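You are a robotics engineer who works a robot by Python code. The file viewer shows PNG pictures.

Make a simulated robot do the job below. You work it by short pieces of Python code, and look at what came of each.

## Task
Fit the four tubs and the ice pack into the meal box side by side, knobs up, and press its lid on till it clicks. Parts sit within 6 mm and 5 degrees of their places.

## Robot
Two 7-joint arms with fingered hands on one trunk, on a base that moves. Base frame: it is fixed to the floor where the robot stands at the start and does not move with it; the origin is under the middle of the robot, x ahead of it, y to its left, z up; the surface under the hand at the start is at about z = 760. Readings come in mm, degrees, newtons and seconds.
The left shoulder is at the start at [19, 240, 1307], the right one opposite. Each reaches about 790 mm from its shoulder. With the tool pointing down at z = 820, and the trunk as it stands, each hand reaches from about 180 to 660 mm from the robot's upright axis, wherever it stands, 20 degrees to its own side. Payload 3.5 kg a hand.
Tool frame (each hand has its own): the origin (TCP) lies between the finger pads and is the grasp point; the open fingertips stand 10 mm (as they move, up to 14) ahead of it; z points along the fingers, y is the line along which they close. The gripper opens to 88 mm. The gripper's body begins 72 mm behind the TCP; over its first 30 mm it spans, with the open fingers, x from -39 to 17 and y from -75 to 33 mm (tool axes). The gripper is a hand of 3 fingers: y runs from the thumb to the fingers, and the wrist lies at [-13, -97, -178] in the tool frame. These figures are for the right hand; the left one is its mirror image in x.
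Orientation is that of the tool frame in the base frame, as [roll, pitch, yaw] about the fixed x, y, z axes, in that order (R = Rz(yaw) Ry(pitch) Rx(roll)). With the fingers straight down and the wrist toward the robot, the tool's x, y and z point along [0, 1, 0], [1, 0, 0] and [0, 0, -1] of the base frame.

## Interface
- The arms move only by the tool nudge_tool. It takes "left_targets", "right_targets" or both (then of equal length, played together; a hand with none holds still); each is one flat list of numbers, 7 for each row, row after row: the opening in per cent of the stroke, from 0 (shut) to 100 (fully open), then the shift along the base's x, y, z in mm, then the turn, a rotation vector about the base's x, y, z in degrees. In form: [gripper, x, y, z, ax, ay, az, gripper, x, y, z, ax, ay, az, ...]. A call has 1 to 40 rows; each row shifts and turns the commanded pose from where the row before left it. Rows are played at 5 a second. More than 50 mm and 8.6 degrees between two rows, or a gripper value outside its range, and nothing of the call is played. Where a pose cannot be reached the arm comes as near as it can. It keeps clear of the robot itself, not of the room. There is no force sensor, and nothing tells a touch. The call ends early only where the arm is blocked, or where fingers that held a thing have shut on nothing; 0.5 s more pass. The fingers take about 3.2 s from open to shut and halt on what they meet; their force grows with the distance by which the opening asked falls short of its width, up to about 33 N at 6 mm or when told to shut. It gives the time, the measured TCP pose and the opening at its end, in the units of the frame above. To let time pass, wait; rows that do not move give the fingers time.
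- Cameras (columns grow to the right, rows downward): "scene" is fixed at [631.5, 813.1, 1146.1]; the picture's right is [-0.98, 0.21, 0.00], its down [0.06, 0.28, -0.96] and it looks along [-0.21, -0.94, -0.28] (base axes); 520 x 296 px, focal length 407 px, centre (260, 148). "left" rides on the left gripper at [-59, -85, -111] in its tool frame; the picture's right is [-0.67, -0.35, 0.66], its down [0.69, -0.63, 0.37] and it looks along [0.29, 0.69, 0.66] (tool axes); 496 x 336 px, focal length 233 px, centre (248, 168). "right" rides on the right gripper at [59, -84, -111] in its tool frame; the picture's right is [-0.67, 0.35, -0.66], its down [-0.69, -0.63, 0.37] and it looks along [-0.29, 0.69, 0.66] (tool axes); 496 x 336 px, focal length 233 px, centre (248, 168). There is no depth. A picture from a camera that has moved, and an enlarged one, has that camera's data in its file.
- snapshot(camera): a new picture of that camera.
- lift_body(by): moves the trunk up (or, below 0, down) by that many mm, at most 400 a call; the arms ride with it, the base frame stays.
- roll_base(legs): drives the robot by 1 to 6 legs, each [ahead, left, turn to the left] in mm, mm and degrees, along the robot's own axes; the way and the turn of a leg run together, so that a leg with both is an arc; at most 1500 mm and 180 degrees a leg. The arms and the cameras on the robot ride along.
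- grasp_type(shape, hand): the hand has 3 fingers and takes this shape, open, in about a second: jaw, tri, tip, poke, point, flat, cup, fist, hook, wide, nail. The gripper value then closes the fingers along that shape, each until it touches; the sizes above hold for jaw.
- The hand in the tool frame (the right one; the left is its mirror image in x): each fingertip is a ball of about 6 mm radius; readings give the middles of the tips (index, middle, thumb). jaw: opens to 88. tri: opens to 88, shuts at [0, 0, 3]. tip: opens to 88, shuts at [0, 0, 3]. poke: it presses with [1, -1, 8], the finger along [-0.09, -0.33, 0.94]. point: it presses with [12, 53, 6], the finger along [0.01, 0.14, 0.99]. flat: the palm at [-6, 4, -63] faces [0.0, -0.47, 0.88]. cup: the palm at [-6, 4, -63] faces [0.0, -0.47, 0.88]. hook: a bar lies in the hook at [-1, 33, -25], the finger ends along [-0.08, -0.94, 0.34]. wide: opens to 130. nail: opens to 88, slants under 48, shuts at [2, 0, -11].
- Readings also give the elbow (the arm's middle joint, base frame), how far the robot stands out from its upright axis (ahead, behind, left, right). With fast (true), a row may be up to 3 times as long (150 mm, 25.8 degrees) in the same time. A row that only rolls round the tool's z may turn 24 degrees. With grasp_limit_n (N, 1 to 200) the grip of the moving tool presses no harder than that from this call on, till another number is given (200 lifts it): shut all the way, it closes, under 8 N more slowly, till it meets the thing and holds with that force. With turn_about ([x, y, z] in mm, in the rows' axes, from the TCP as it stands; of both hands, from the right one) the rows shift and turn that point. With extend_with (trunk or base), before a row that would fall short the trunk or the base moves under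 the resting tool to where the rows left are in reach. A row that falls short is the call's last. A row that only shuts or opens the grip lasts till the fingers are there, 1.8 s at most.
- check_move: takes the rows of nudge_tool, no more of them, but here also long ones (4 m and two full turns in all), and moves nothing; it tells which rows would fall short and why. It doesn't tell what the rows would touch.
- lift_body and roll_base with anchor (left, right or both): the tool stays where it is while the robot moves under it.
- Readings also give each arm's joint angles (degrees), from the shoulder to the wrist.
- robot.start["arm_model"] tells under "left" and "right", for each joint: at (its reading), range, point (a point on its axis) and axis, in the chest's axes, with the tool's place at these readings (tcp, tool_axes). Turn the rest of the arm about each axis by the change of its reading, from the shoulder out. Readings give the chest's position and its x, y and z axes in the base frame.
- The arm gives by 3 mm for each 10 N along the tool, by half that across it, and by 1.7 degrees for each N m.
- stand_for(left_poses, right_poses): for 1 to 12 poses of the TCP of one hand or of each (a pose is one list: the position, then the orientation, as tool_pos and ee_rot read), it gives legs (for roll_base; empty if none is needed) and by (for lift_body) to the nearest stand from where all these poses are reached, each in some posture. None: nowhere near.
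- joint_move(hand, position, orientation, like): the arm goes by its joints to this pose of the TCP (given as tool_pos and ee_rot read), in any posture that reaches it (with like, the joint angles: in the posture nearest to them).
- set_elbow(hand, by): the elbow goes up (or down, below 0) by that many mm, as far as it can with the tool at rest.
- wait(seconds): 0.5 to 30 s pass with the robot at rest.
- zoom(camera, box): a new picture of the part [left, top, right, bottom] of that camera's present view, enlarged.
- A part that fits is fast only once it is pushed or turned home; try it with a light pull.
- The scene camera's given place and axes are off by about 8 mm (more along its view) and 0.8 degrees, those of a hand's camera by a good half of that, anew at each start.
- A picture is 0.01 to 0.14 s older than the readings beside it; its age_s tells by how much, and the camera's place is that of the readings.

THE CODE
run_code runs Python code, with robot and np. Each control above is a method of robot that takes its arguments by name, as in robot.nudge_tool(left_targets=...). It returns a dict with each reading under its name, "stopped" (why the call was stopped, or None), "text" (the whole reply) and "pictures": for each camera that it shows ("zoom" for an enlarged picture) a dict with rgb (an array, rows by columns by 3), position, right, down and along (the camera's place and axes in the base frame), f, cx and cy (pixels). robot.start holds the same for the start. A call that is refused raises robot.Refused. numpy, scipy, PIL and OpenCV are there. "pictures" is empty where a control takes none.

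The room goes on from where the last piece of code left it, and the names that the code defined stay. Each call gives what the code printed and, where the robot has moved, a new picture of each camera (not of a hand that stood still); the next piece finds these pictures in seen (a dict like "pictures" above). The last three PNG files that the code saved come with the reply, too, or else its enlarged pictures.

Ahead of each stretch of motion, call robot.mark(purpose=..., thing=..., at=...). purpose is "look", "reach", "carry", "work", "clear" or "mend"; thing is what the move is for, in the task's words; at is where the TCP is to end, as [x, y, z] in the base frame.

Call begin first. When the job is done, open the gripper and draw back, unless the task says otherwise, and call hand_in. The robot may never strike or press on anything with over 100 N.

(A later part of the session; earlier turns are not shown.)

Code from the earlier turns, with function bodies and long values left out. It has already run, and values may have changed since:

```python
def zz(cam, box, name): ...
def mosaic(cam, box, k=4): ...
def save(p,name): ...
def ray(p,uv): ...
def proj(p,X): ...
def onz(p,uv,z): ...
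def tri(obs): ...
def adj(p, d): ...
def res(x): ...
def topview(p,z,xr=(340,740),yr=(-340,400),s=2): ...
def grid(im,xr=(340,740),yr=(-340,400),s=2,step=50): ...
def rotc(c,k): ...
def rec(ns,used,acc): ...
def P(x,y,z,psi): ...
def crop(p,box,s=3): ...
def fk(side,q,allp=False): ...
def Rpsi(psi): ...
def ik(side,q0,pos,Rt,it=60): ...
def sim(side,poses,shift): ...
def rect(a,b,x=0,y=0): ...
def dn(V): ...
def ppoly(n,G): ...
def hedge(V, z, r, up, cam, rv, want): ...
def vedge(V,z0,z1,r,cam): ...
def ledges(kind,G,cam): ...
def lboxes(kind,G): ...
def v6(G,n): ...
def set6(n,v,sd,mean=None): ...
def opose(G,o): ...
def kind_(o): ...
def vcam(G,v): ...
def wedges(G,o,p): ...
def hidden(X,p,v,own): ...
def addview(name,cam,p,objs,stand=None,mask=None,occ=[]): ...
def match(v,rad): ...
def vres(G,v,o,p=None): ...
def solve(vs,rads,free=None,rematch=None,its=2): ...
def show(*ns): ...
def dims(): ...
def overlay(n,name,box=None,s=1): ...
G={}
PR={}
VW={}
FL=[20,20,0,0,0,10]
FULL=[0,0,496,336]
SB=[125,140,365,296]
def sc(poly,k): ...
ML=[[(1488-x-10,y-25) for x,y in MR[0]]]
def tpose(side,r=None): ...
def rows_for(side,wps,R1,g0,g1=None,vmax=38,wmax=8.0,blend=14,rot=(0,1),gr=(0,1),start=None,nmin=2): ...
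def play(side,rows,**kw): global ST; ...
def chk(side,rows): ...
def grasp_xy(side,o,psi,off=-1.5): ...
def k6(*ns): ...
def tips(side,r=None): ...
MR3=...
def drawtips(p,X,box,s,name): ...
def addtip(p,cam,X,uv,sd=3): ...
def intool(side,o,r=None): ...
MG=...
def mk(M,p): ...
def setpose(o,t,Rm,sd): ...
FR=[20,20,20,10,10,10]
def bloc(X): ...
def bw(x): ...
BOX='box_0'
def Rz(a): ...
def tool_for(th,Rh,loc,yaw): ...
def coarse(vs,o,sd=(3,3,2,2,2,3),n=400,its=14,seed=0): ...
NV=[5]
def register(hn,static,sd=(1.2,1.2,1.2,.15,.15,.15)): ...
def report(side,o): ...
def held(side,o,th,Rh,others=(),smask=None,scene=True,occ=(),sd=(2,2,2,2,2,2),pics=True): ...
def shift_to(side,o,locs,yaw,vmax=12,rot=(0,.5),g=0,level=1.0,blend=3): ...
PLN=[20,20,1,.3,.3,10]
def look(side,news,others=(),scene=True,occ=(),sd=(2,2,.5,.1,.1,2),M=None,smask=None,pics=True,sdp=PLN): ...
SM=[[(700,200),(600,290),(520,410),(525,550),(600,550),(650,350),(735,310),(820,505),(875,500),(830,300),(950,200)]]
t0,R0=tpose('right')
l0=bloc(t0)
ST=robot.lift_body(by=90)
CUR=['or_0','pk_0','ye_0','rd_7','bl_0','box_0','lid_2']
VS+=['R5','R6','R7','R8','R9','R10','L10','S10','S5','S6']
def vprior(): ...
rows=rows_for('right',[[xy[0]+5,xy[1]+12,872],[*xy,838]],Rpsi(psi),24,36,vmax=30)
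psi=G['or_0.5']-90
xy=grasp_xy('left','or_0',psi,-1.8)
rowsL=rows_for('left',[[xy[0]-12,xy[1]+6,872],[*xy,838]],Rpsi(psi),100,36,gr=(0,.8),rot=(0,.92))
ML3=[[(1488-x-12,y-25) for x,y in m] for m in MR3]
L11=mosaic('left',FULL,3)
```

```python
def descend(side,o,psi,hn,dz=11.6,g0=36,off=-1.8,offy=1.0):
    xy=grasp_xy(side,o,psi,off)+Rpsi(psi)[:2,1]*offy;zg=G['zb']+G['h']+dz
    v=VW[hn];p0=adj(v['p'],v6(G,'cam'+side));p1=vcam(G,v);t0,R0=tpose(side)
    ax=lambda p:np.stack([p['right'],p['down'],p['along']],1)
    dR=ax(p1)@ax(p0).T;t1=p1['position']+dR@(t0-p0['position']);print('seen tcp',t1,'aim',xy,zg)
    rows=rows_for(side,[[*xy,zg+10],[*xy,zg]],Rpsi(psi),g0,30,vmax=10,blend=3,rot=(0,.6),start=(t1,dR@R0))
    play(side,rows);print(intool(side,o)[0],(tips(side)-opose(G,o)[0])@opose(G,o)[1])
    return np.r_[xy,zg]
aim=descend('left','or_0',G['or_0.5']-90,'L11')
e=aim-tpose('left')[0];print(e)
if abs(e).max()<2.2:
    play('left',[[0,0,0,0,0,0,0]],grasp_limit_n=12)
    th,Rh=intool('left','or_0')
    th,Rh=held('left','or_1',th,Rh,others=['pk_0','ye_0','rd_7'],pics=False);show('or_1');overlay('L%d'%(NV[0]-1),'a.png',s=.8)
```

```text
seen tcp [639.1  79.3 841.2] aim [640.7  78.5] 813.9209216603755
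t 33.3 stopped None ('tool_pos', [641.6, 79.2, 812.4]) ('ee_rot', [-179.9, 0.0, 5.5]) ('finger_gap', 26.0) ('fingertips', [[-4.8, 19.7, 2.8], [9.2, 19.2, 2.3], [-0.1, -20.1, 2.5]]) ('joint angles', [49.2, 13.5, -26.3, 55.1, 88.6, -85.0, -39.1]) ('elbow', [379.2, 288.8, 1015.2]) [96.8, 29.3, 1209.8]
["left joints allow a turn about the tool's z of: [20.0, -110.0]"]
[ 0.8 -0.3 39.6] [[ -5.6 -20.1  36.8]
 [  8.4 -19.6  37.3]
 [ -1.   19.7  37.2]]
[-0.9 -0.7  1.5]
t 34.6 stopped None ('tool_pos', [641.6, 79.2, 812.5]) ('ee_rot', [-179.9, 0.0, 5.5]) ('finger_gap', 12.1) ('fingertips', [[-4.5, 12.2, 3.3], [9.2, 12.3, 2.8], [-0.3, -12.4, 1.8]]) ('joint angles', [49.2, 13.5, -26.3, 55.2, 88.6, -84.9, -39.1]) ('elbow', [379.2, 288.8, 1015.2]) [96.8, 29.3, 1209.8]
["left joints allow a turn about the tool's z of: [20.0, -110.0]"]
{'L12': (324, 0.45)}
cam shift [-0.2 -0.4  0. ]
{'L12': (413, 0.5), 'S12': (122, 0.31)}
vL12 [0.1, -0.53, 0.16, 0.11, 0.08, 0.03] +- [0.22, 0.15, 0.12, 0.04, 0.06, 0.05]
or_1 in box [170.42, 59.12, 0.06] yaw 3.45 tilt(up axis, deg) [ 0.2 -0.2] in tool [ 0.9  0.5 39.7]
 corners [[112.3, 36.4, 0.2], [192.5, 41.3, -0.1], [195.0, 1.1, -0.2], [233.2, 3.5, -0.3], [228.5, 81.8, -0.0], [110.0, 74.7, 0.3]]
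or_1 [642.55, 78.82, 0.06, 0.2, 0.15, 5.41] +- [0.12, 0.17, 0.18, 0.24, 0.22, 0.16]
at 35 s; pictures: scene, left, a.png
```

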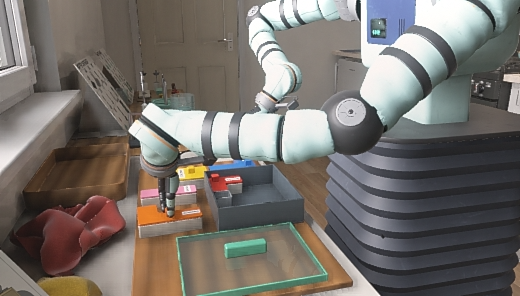

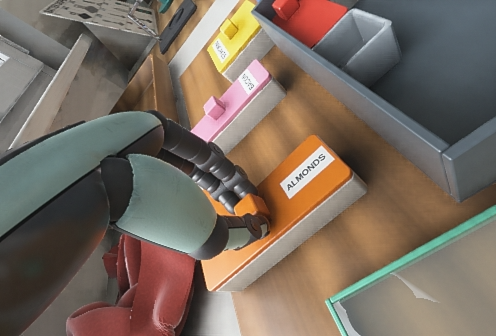

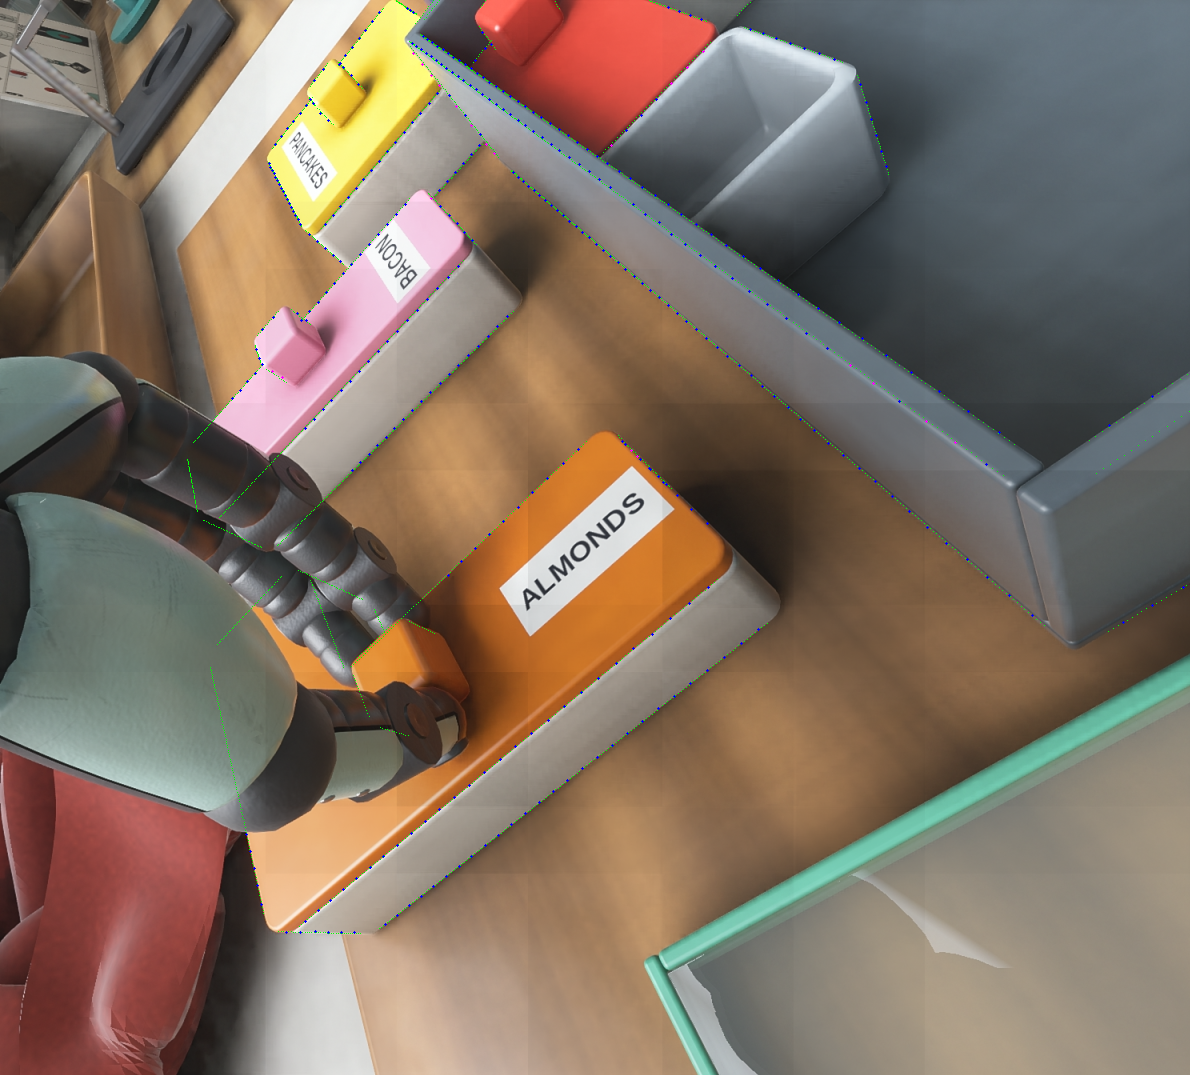

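```python
c=G['c']
tt,Rt=tool_for(th,Rh,[.5*c-5,4,44],90)
t0,_=tpose('left');zt=t0[2]+72
rows=rows_for('left',[t0+[0,0,62],[t0[0]-20,t0[1]-8,zt],[tt[0],tt[1],zt],tt],Rt,0,vmax=28,rot=(.2,.82),blend=10)
print(rows)
if 'every row' in chk('left',rows):
    robot.mark(purpose='carry',thing='almonds tub',at=[float(tt[0]+5),float(tt[1]-4),float(tt[2]-38)])
    play('left',rows);print(tt)
    th,Rh=held('left','or_2',th,Rh,others=['pk_0','ye_0','rd_7'],occ=['lid_2'])
```

```text
[[  0.    0.    0.    8.9  -0.   -0.    0. ]
 [  0.   -0.   -0.   21.6  -0.   -0.    0. ]
 [  0.   -1.3  -0.5  24.   -0.   -0.    2.2]
 [  0.   -6.6  -2.6  10.1  -0.   -0.    8. ]
 [  0.  -11.7  -4.7   5.5  -0.   -0.    8. ]
 [  0.  -13.3  -5.4   1.7  -0.   -0.    8. ]
 [  0.  -13.6  -5.5   0.2  -0.   -0.    8. ]
 [  0.  -13.6  -5.5   0.   -0.   -0.    8. ]
 [  0.  -13.6  -5.5   0.   -0.   -0.    8. ]
 [  0.  -13.6  -5.5   0.   -0.   -0.    8. ]
 [  0.  -13.6  -5.5   0.   -0.   -0.    8. ]
 [  0.  -13.6  -5.5   0.   -0.   -0.    8. ]
 [  0.  -13.6  -5.5  -0.   -0.   -0.    8. ]
 [  0.  -18.7  -7.6  -2.2  -0.   -0.    4.5]
 [  0.   -5.9  -2.4 -18.2  -0.   -0.    0. ]
 [  0.   -0.1  -0.   -7.6  -0.   -0.    0. ]]
every row is in reach
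left fingertips at the last pose, as now bent (base frame): [[500.0, 14.0, 854.0], [500.0, 27.0, 854.0], [476.0, 17.0, 855.0]]
t 38.3 stopped None ('tool_pos', [488.4, 16.1, 859.0]) ('ee_rot', [179.7, -0.5, 92.3]) ('finger_gap', 11.9) ('fingertips', [[-3.9, 11.0, 2.8], [10.1, 11.6, 3.3], [-0.3, -12.4, 1.8]]) ('joint angles', [25.9, 5.0, -49.5, 109.1, 29.2, -122.2, 98.2]) ('elbow', [268.9, 263.9, 932.3]) [97.1, 27.9, 1210.7]
["left joints allow a turn about the tool's z of: [320.0, -20.0]"]
[488.6  17.4 856.4]
{'L13': (330, 0.62)}
cam shift [ 0.6 -0.2  0.4]
{'L13': (402, 0.37), 'S13': (122, 0.24)}
vL13 [-0.43, -0.48, 0.27, 0.05, -0.04, 0.02] +- [0.3, 0.19, 0.11, 0.05, 0.08, 0.03]
or_2 in box [12.75, 1.58, 44.61] yaw 89.94 tilt(up axis, deg) [1.8 2.2] in tool [-0.5 -1.7 41.6]
 corners [[31.8, -57.8, 46.3], [31.9, 22.5, 43.2], [72.1, 22.4, 41.9], [72.1, 60.8, 40.4], [-6.3, 60.9, 42.9], [-6.5, -57.7, 47.5]]
at 38 s; pictures: scene, left, a.png, b.png
```

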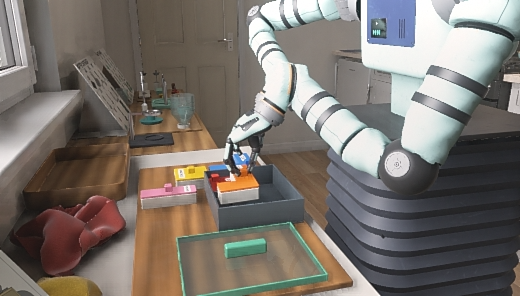

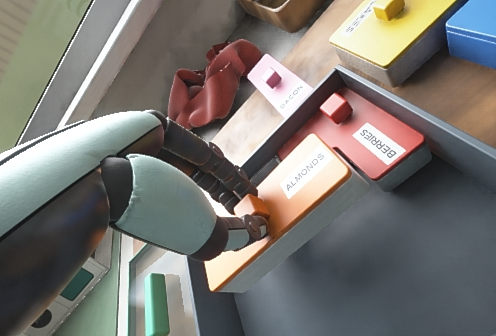

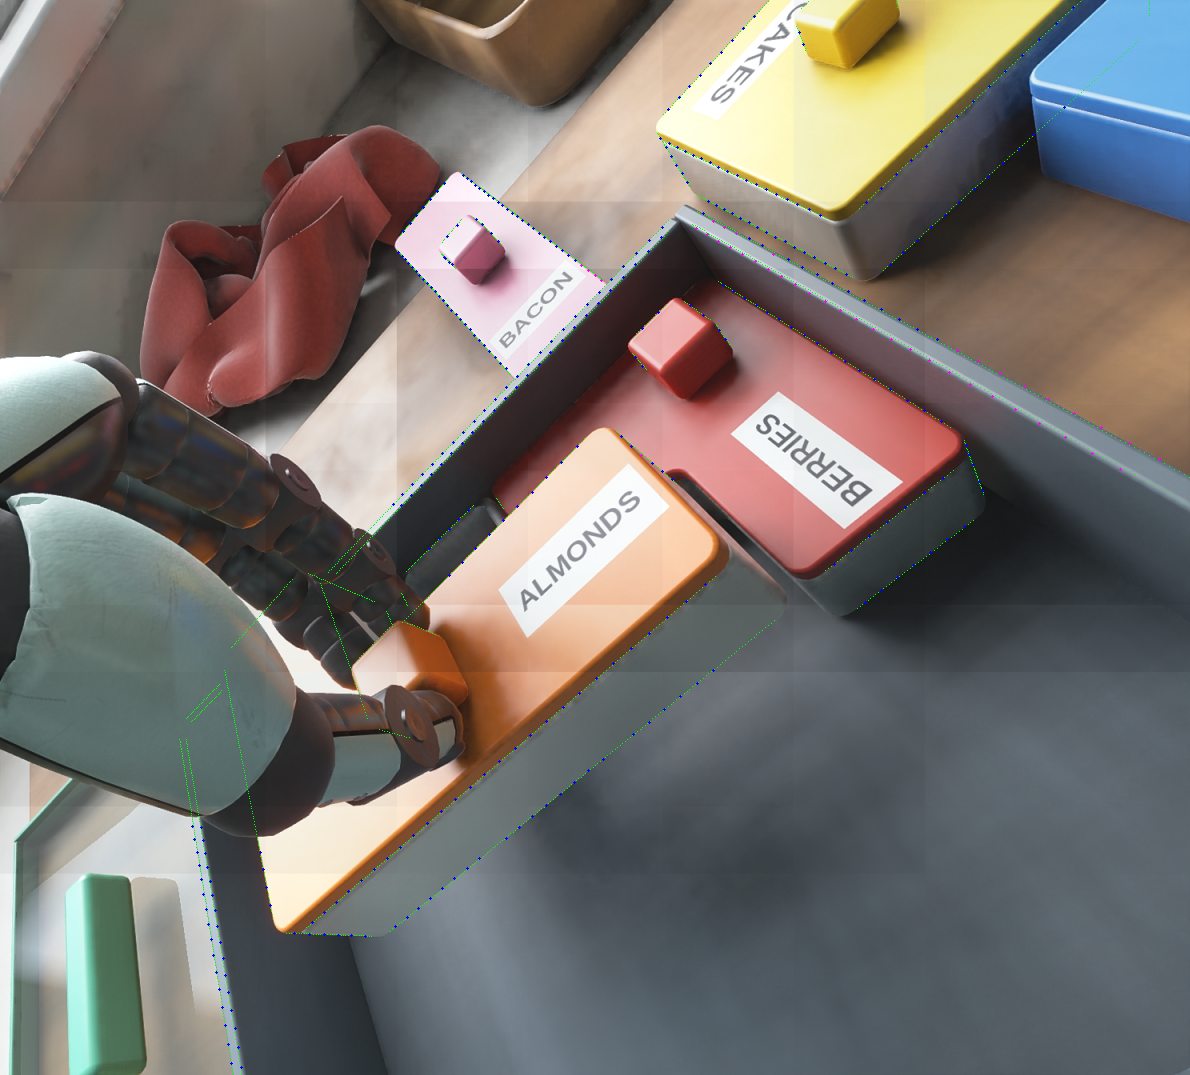

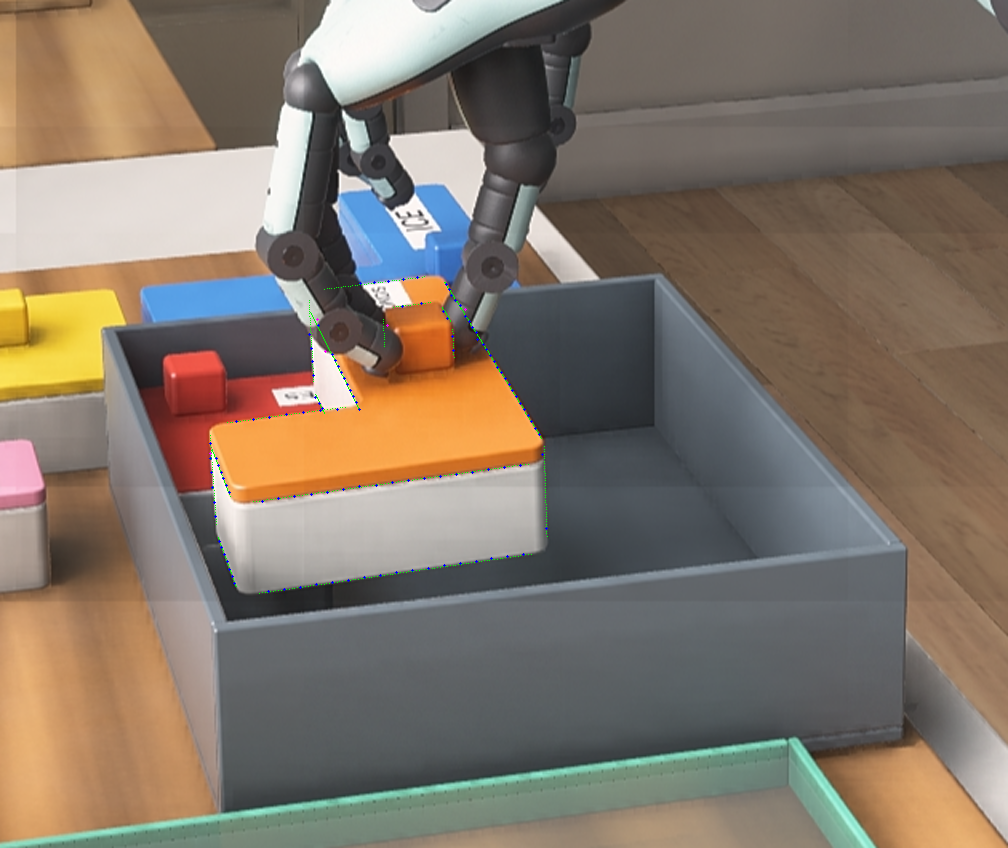

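```python
rows=shift_to('left','or_2',[[15,3,37],[16,2.5,24],[18.5,1.3,10]],90,vmax=10,rot=(0,.35))
play('left',rows)
th,Rh=held('left','or_3',th,Rh,others=['pk_0','ye_0','rd_7'],occ=['lid_2'],pics=False)
```

```text
t 39.9 stopped None ('tool_pos', [492.7, 14.0, 822.8]) ('ee_rot', [178.1, -2.5, 92.4]) ('finger_gap', 12.2) ('fingertips', [[-3.9, 11.0, 2.8], [9.1, 11.8, 2.8], [-0.3, -12.4, 1.8]]) ('joint angles', [26.8, 6.8, -54.2, 103.2, 23.8, -114.7, 99.3]) ('elbow', [268.6, 270.4, 935.8]) [97.0, 27.9, 1210.7]
["left joints allow a turn about the tool's z of: [320.0, -20.0]"]
{'L14': (298, 0.53)}
cam shift [0.9 0.2 0.4]
{'L14': (363, 0.37), 'S14': (45, 0.8)}
vL14 [-0.78, -0.39, 0.49, 0.01, -0.0, -0.03] +- [0.23, 0.15, 0.1, 0.04, 0.07, 0.04]
or_3 in box [16.72, 0.98, 9.37] yaw 90.88 tilt(up axis, deg) [5.2 0. ] in tool [-0.2 -3.1 40.6]
 corners [[36.7, -58.1, 7.5], [35.5, 22.3, 7.6], [75.5, 22.9, 4.0], [74.9, 61.2, 4.0], [-3.3, 60.0, 11.2], [-1.5, -58.7, 11.0]]
at 40 s; pictures: scene, left, 573_zoom.png, 574_zoom.png, 575_zoom.png
```

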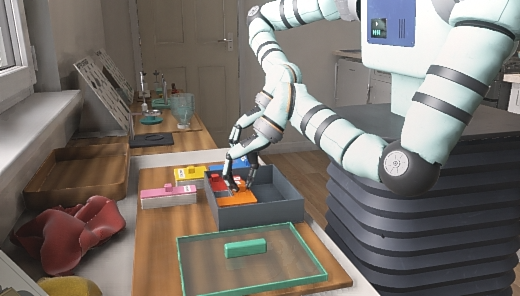

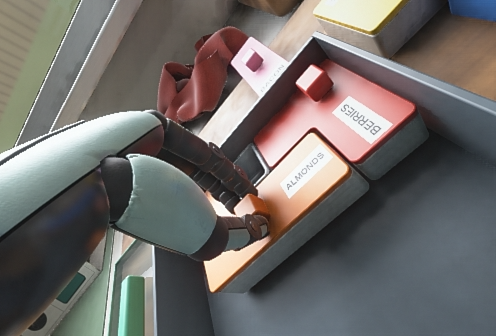

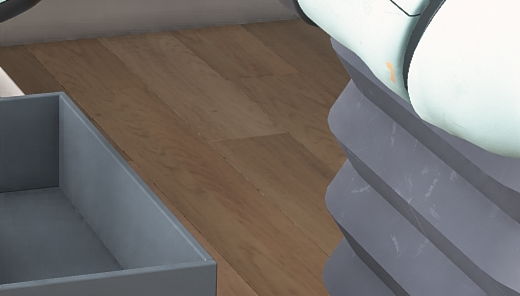

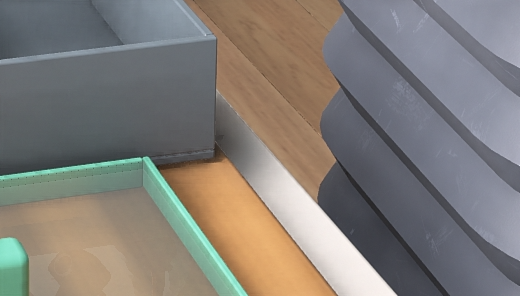

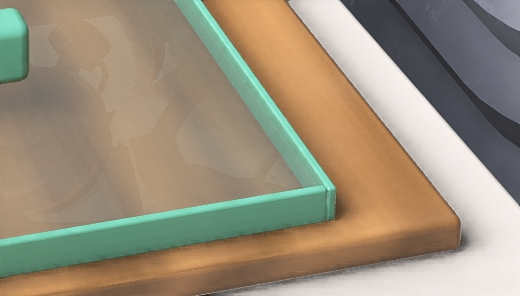

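```python
overlay('L14','a.png',s=.8);overlay('S14','b.png',box=(380,300,700,560),s=4)
pa=vcam(G,VW['L13']);pb=vcam(G,VW['L14']);ax=lambda p:np.stack([p['right'],p['down'],p['along']],1)
to,Ro=opose(G,'or_2');dR=ax(pb)@ax(pa).T
setpose('or_3',pb['position']+dR@(to-pa['position']),dR@Ro,FR);report('left','or_3')
solve(['L14','S14'],[3,3],free=['or_3']);report('left','or_3');overlay('S14','c.png',box=(380,300,700,560),s=4)
```

```text
or_3 in box [17.81, 1.07, 8.98] yaw 89.93 tilt(up axis, deg) [0.1 0.3] in tool [-0.2 -2.  41.1]
 corners [[36.9, -58.3, 9.2], [37.0, 22.1, 8.9], [77.2, 22.0, 8.8], [77.2, 60.3, 8.6], [-1.3, 60.5, 8.7], [-1.4, -58.3, 9.3]]
{'L14': (373, 0.35), 'S14': (57, 0.34)}
or_3 in box [17.93, 1.04, 8.93] yaw 90.88 tilt(up axis, deg) [-0.2 -0.2] in tool [-0.2 -1.9 41.1]
 corners [[38.0, -58.0, 8.8], [36.8, 22.4, 9.1], [77.0, 23.0, 9.2], [76.4, 61.3, 9.3], [-2.1, 60.1, 9.0], [-0.3, -58.6, 8.7]]
at 40 s; pictures: a.png, b.png, c.png
```

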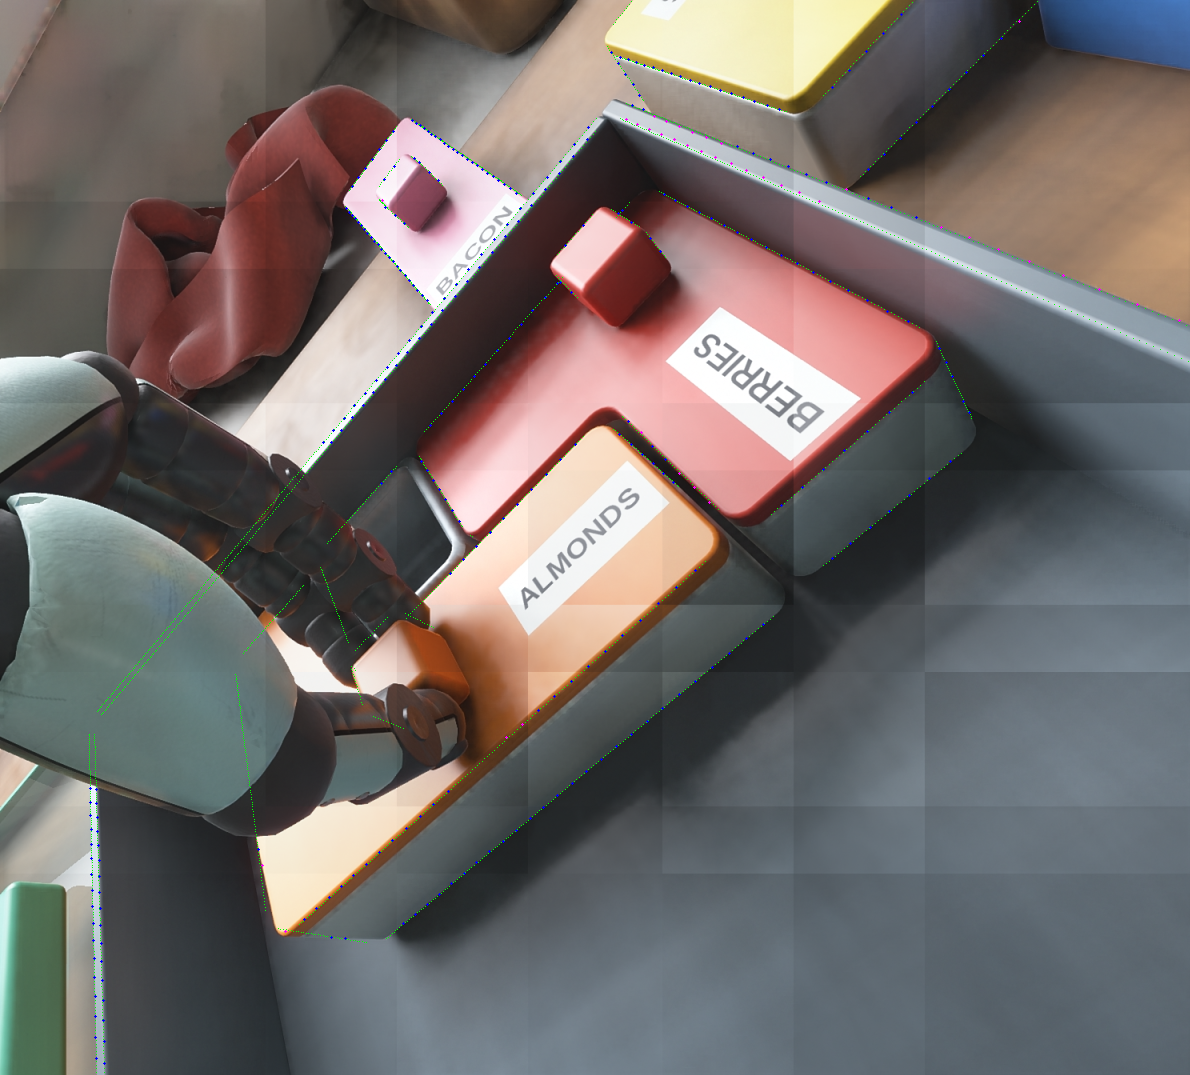

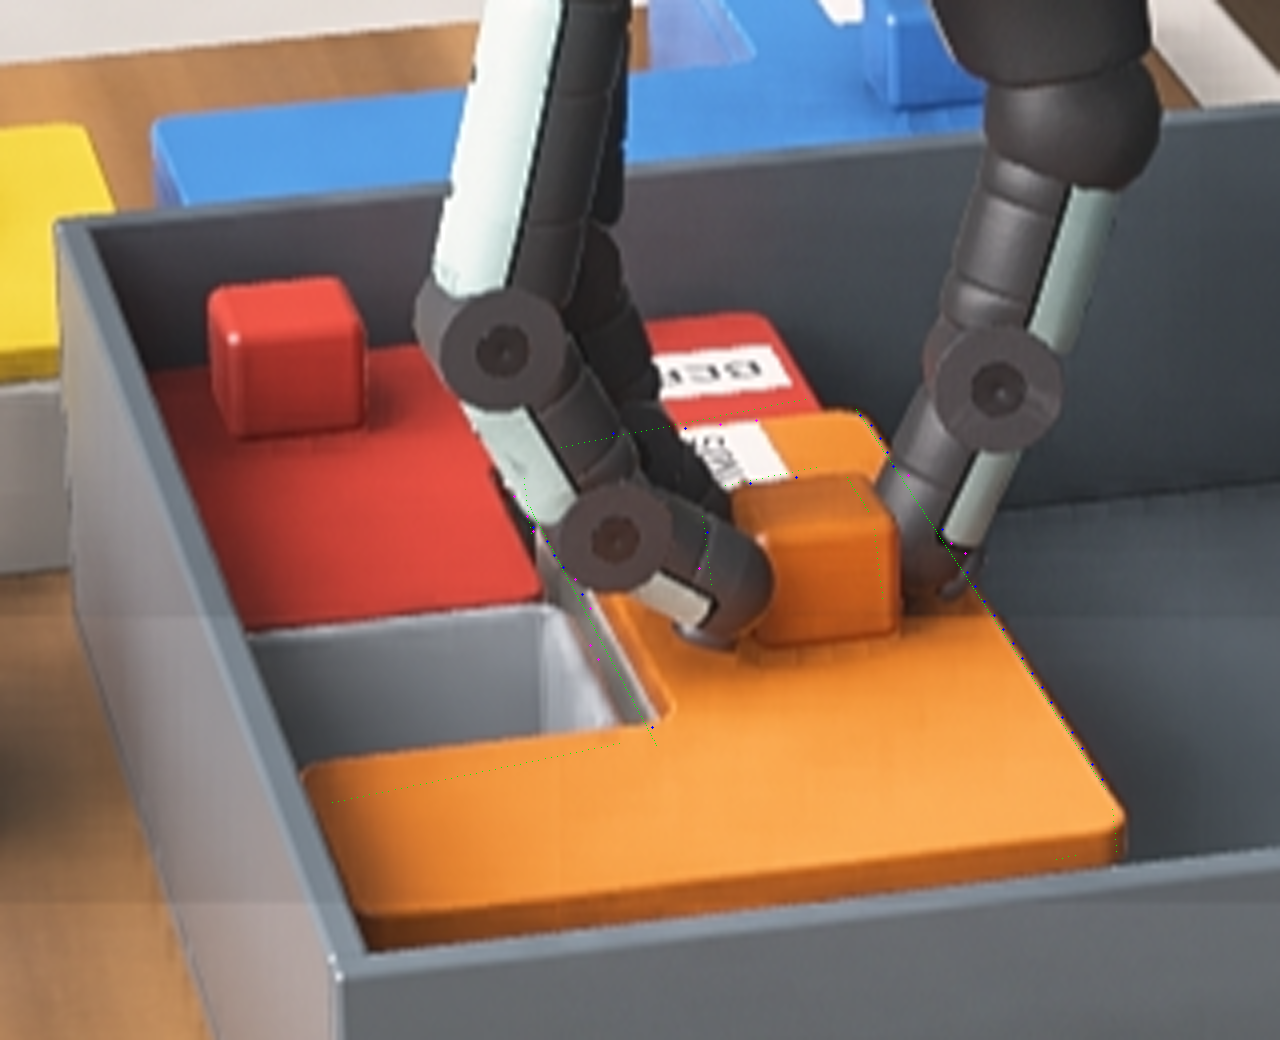

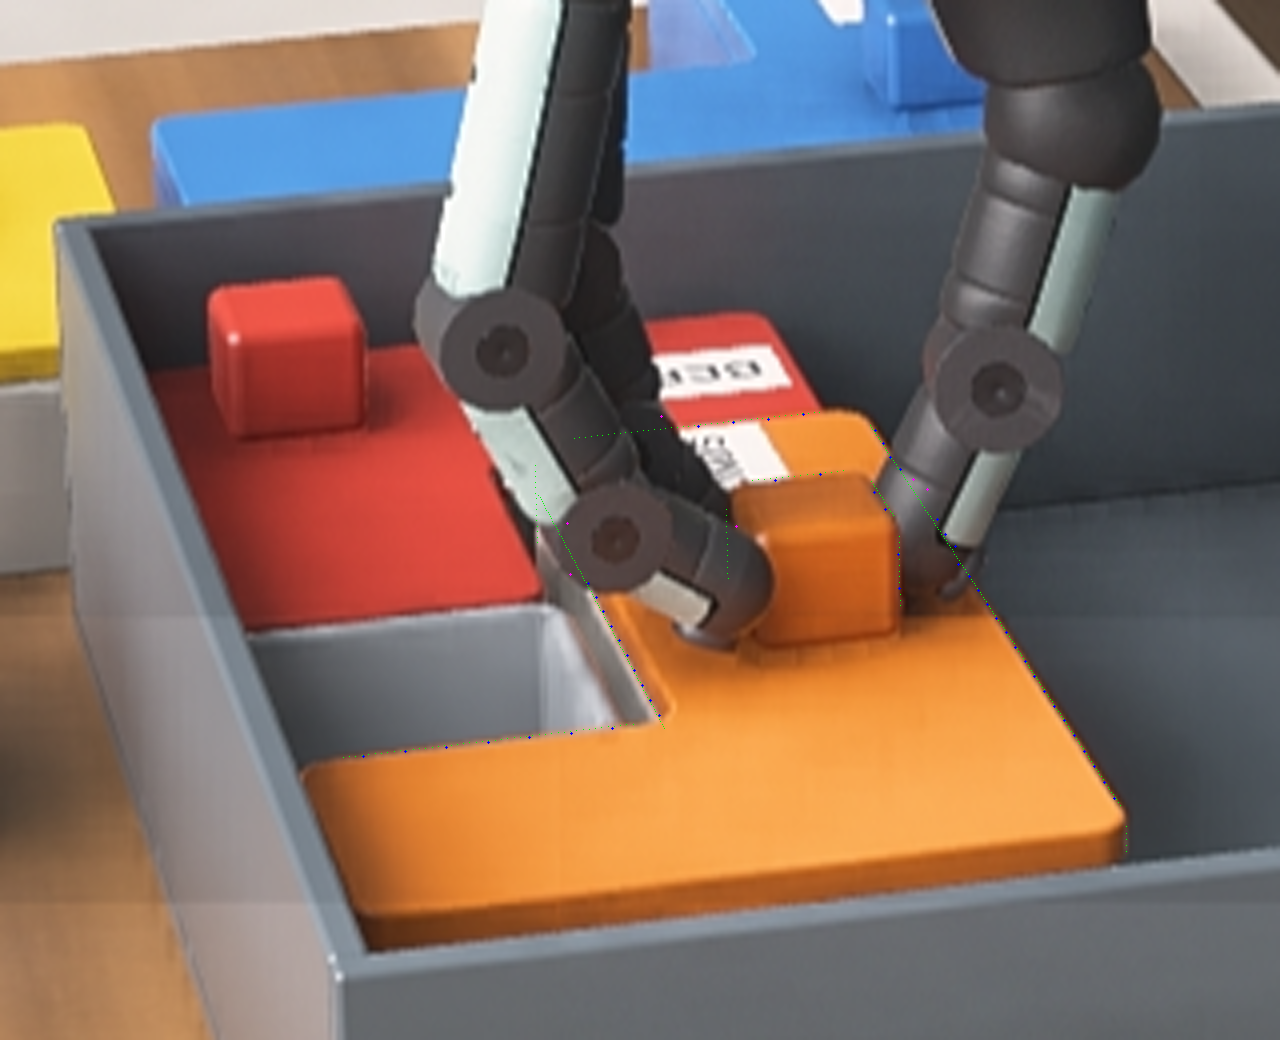

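```python
import io,contextlib
def bestfit(vs,o,sd=(2,2,2,2,2,2),extra=()):
    init=opose(G,o);psd=[PR[o+'.%d'%i][1] for i in range(6)];res=[]
    for k in range(4):
        setpose(o,*init,psd)
        if k: coarse(vs,o,np.array(sd)*[0,.4,1,1][k],seed=k)
        with contextlib.redirect_stdout(io.StringIO()): solve(vs,[6,4,3,3] if k==0 else [4,3,3],free=[o])
        sc_=sum(np.exp(-.5*(vres(G,VW[n],o)/.9)**2).sum() for n in vs if o in VW[n]['m'])
        res.append((sc_,opose(G,o)))
    print('scores',[round(float(a[0]),1) for a in res])
    setpose(o,*max(res,key=lambda a:a[0])[1],psd);solve(vs,[3],free=[o,*extra])
def held(side,o,th,Rh,others=(),smask=None,scene=True,occ=(),sd=(2,2,2,2,2,2),pics=True,sbox=(330,150,960,680),ss=1.6):
    i=NV[0];NV[0]+=1
    t,Rm=tpose(side);setpose(o,t+Rm@th,Rm@Rh,FR)
    p=mosaic(side,[0,0,372,336] if side=='right' else [124,0,496,336],4);hn=side[0].upper()+str(i)
    M=MG if side=='right' else [[(1488-x-12,y-25) for x,y in MG[0]]]
    addview(hn,side,p,[o,BOX,*others],mask=mk(M,p),occ=occ);vs=[hn]
    register(hn,[BOX,*others],(.8,.8,.8,.15,.15,.15))
    if scene:
        addview('S%d'%i,'scene',mosaic('scene',[125,100,365,296],5),[o],occ=[BOX,*others,*occ],mask=smask);vs.append('S%d'%i)
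    bestfit(vs,o,sd,['v'+hn]);report(side,o)
    overlay(hn,'a.png',s=.7)
    if scene: overlay(vs[1],'b.png',box=sbox,s=ss)
    return intool(side,o)
th,Rh=intool('left','or_3')
rows=shift_to('left','or_3',[[21.3,-.7,6.6]],90,vmax=3,rot=(0,.7))
play('left',rows)
th,Rh=held('left','or_4',th,Rh,others=['pk_0','ye_0','rd_7'],occ=['lid_2'],sbox=(380,300,700,560),ss=2.5)
```

```text
t 41.1 stopped None ('tool_pos', [495.1, 14.1, 819.9]) ('ee_rot', [178.2, -2.5, 91.4]) ('finger_gap', 12.2) ('fingertips', [[-3.9, 11.0, 2.8], [9.1, 11.8, 2.8], [-0.3, -12.4, 1.8]]) ('joint angles', [28.2, 7.7, -55.0, 102.5, 25.0, -113.7, 99.5]) ('elbow', [278.6, 272.8, 936.7]) [97.2, 27.9, 1210.5]
["left joints allow a turn about the tool's z of: [320.0, -20.0]"]
{'L15': (291, 0.55)}
cam shift [ 2.  -1.1  0.7]
scores [77.6, 118.4, 67.7, 118.4]
{'L15': (375, 0.38), 'S15': (46, 0.13)}
or_4 in box [21.42, 0.12, 7.11] yaw 89.98 tilt(up axis, deg) [-0.1 -0.2] in tool [-1.1 -0.7 40. ]
 corners [[40.6, -59.2, 6.9], [40.6, 21.1, 7.2], [80.8, 21.1, 7.3], [80.8, 59.5, 7.4], [2.3, 59.5, 7.3], [2.2, -59.2, 6.9]]
at 41 s; pictures: scene, left, a.png, b.png
```

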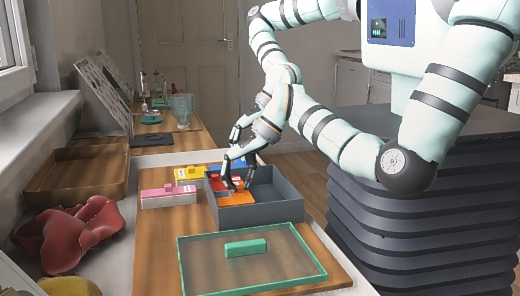

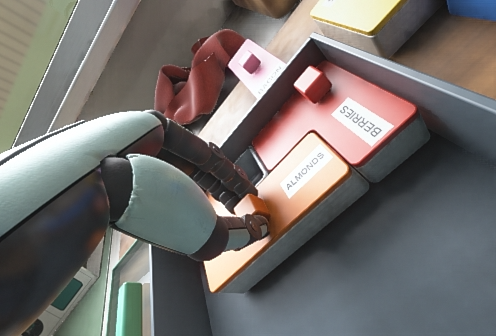

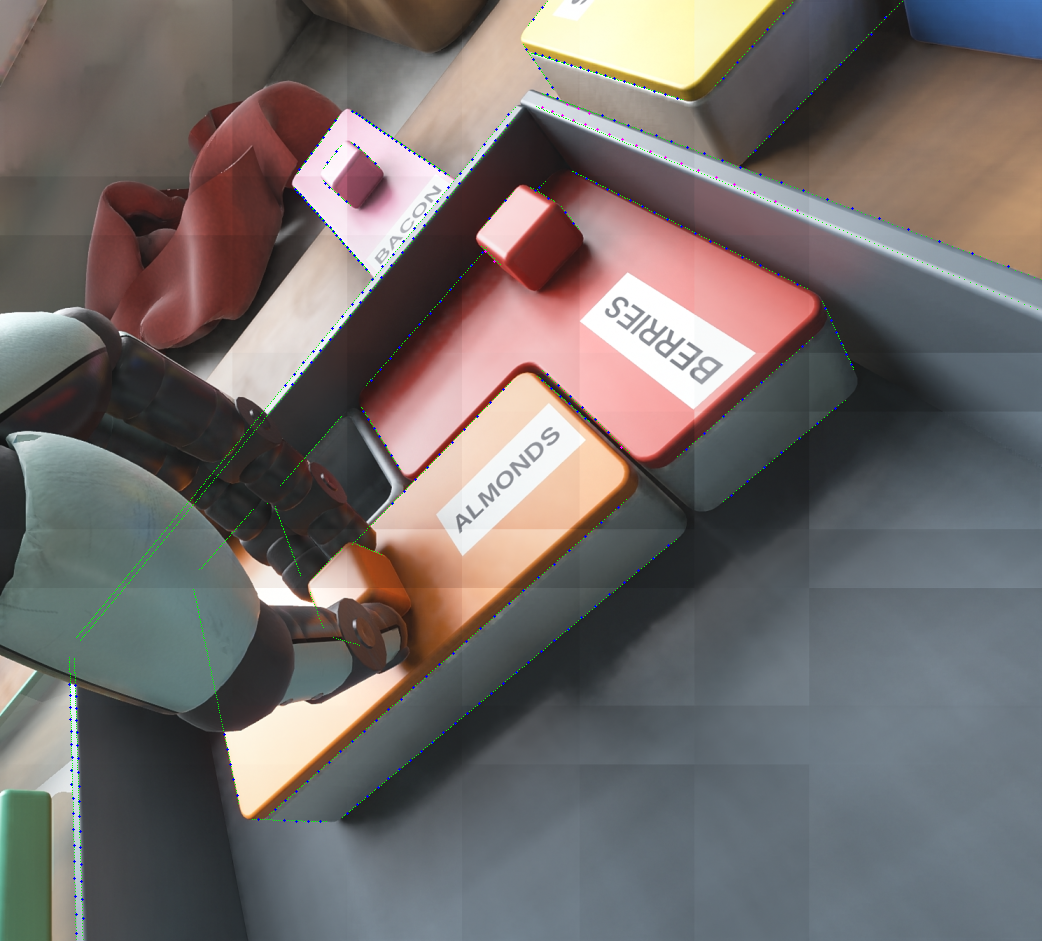

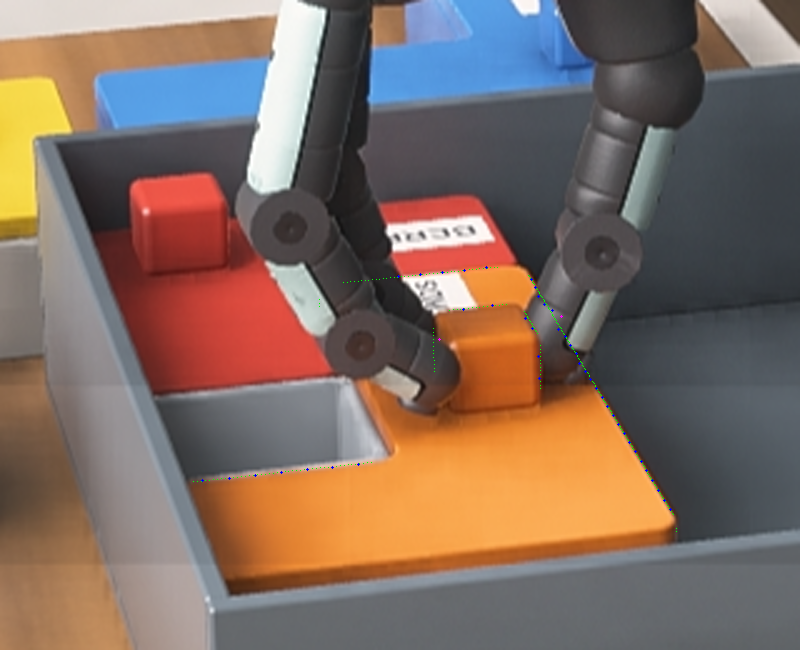

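```python
play('left',[[0,0,-.7,-.6,0,0,0],[28,0,0,0,0,0,0]]);print(bloc(tips('left')))
t0,_=tpose('left');psi=G['lid_2.5']-180
rows=rows_for('left',[t0+[0,0,45],[505,130,925],[520,222,942]],Rpsi(psi),28,42,vmax=30,rot=(.15,1),gr=(.3,.8),blend=12)
robot.mark(purpose='clear',thing='almonds tub',at=[520,222,942])
if 'every row' in chk('left',rows): play('left',rows)
def flatpose(o,old): 
    setpose(o,*(opose(G,old) if isinstance(old,str) else old),[20,20,.3,0,0,10]);G[o+'.3']=G[o+'.4']=0;G[o+'.2']=6;PR[o+'.2']=(6,.3)
flatpose('or_5','or_4')
CUR=['or_5','pk_0','ye_0','rd_7','bl_0','box_0','lid_2']
addview('R16','right',mosaic('right',FULL,3),CUR,mask=MR3+MG);addview('L16','left',mosaic('left',FULL,3),CUR,mask=ML3);addview('S16','scene',mosaic('scene',SB,5),CUR);NV[0]=17
for n in('R16','L16'): register(n,['rd_7','pk_0','ye_0','box_0'])
solve(['R16','L16','S16'],[6,4,3],free=['or_5','vR16','vL16']);report('left','or_5')
overlay('R16','a.png');overlay('L16','b.png');overlay('S16','c.png')
```

```text
t 42.3 stopped None ('tool_pos', [495.7, 11.7, 819.3]) ('ee_rot', [178.2, -2.5, 91.4]) ('finger_gap', 22.8) ('fingertips', [[-5.2, 18.3, 3.0], [8.7, 18.0, 3.1], [-0.6, -19.3, 3.1]]) ('joint angles', [28.3, 7.5, -55.1, 102.1, 24.8, -113.5, 99.6]) ('elbow', [277.6, 273.7, 939.9]) [97.0, 27.9, 1210.5]
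["left joints allow a turn about the tool's z of: [320.0, -20.0]"]
[[39.7 -8.2 43.9]
 [39.5  5.7 44.4]
 [ 2.2 -3.2 42.8]]
every row is in reach
left fingertips at the last pose, as now bent (base frame): [[516.0, 205.0, 939.0], [530.0, 206.0, 939.0], [520.0, 242.0, 939.0]]
t 46.5 stopped None ('tool_pos', [520.6, 222.9, 941.7]) ('ee_rot', [179.9, -0.1, 2.1]) ('finger_gap', 36.6) ('fingertips', [[-5.1, 26.0, 3.0], [9.4, 24.5, 2.3], [-0.2, -25.4, 1.7]]) ('joint angles', [36.7, 56.6, -30.9, 107.3, 117.9, -88.2, -20.6]) ('elbow', [299.2, 492.9, 1082.7]) [97.3, 29.3, 1210.5]
["left joints allow a turn about the tool's z of: [220.0, -120.0]"]
{'R16': (323, 0.31)}
cam shift [-1.1  0.4  0.1]
{'L16': (540, 0.4)}
cam shift [-0.8  0.6  0.2]
{'R16': (445, 0.39), 'L16': (828, 0.42), 'S16': (857, 0.38)}
or_5 in box [20.73, -0.38, 5.91] yaw 89.94 tilt(up axis, deg) [0. 0.] in tool [-33.5 207.3 163.3]
 corners [[39.8, -59.8, 5.9], [39.9, 20.6, 5.9], [80.1, 20.6, 5.9], [80.2, 58.9, 5.9], [1.6, 59.0, 5.9], [1.5, -59.7, 5.9]]
at 46 s; pictures: scene, left, a.png, b.png, c.png
```

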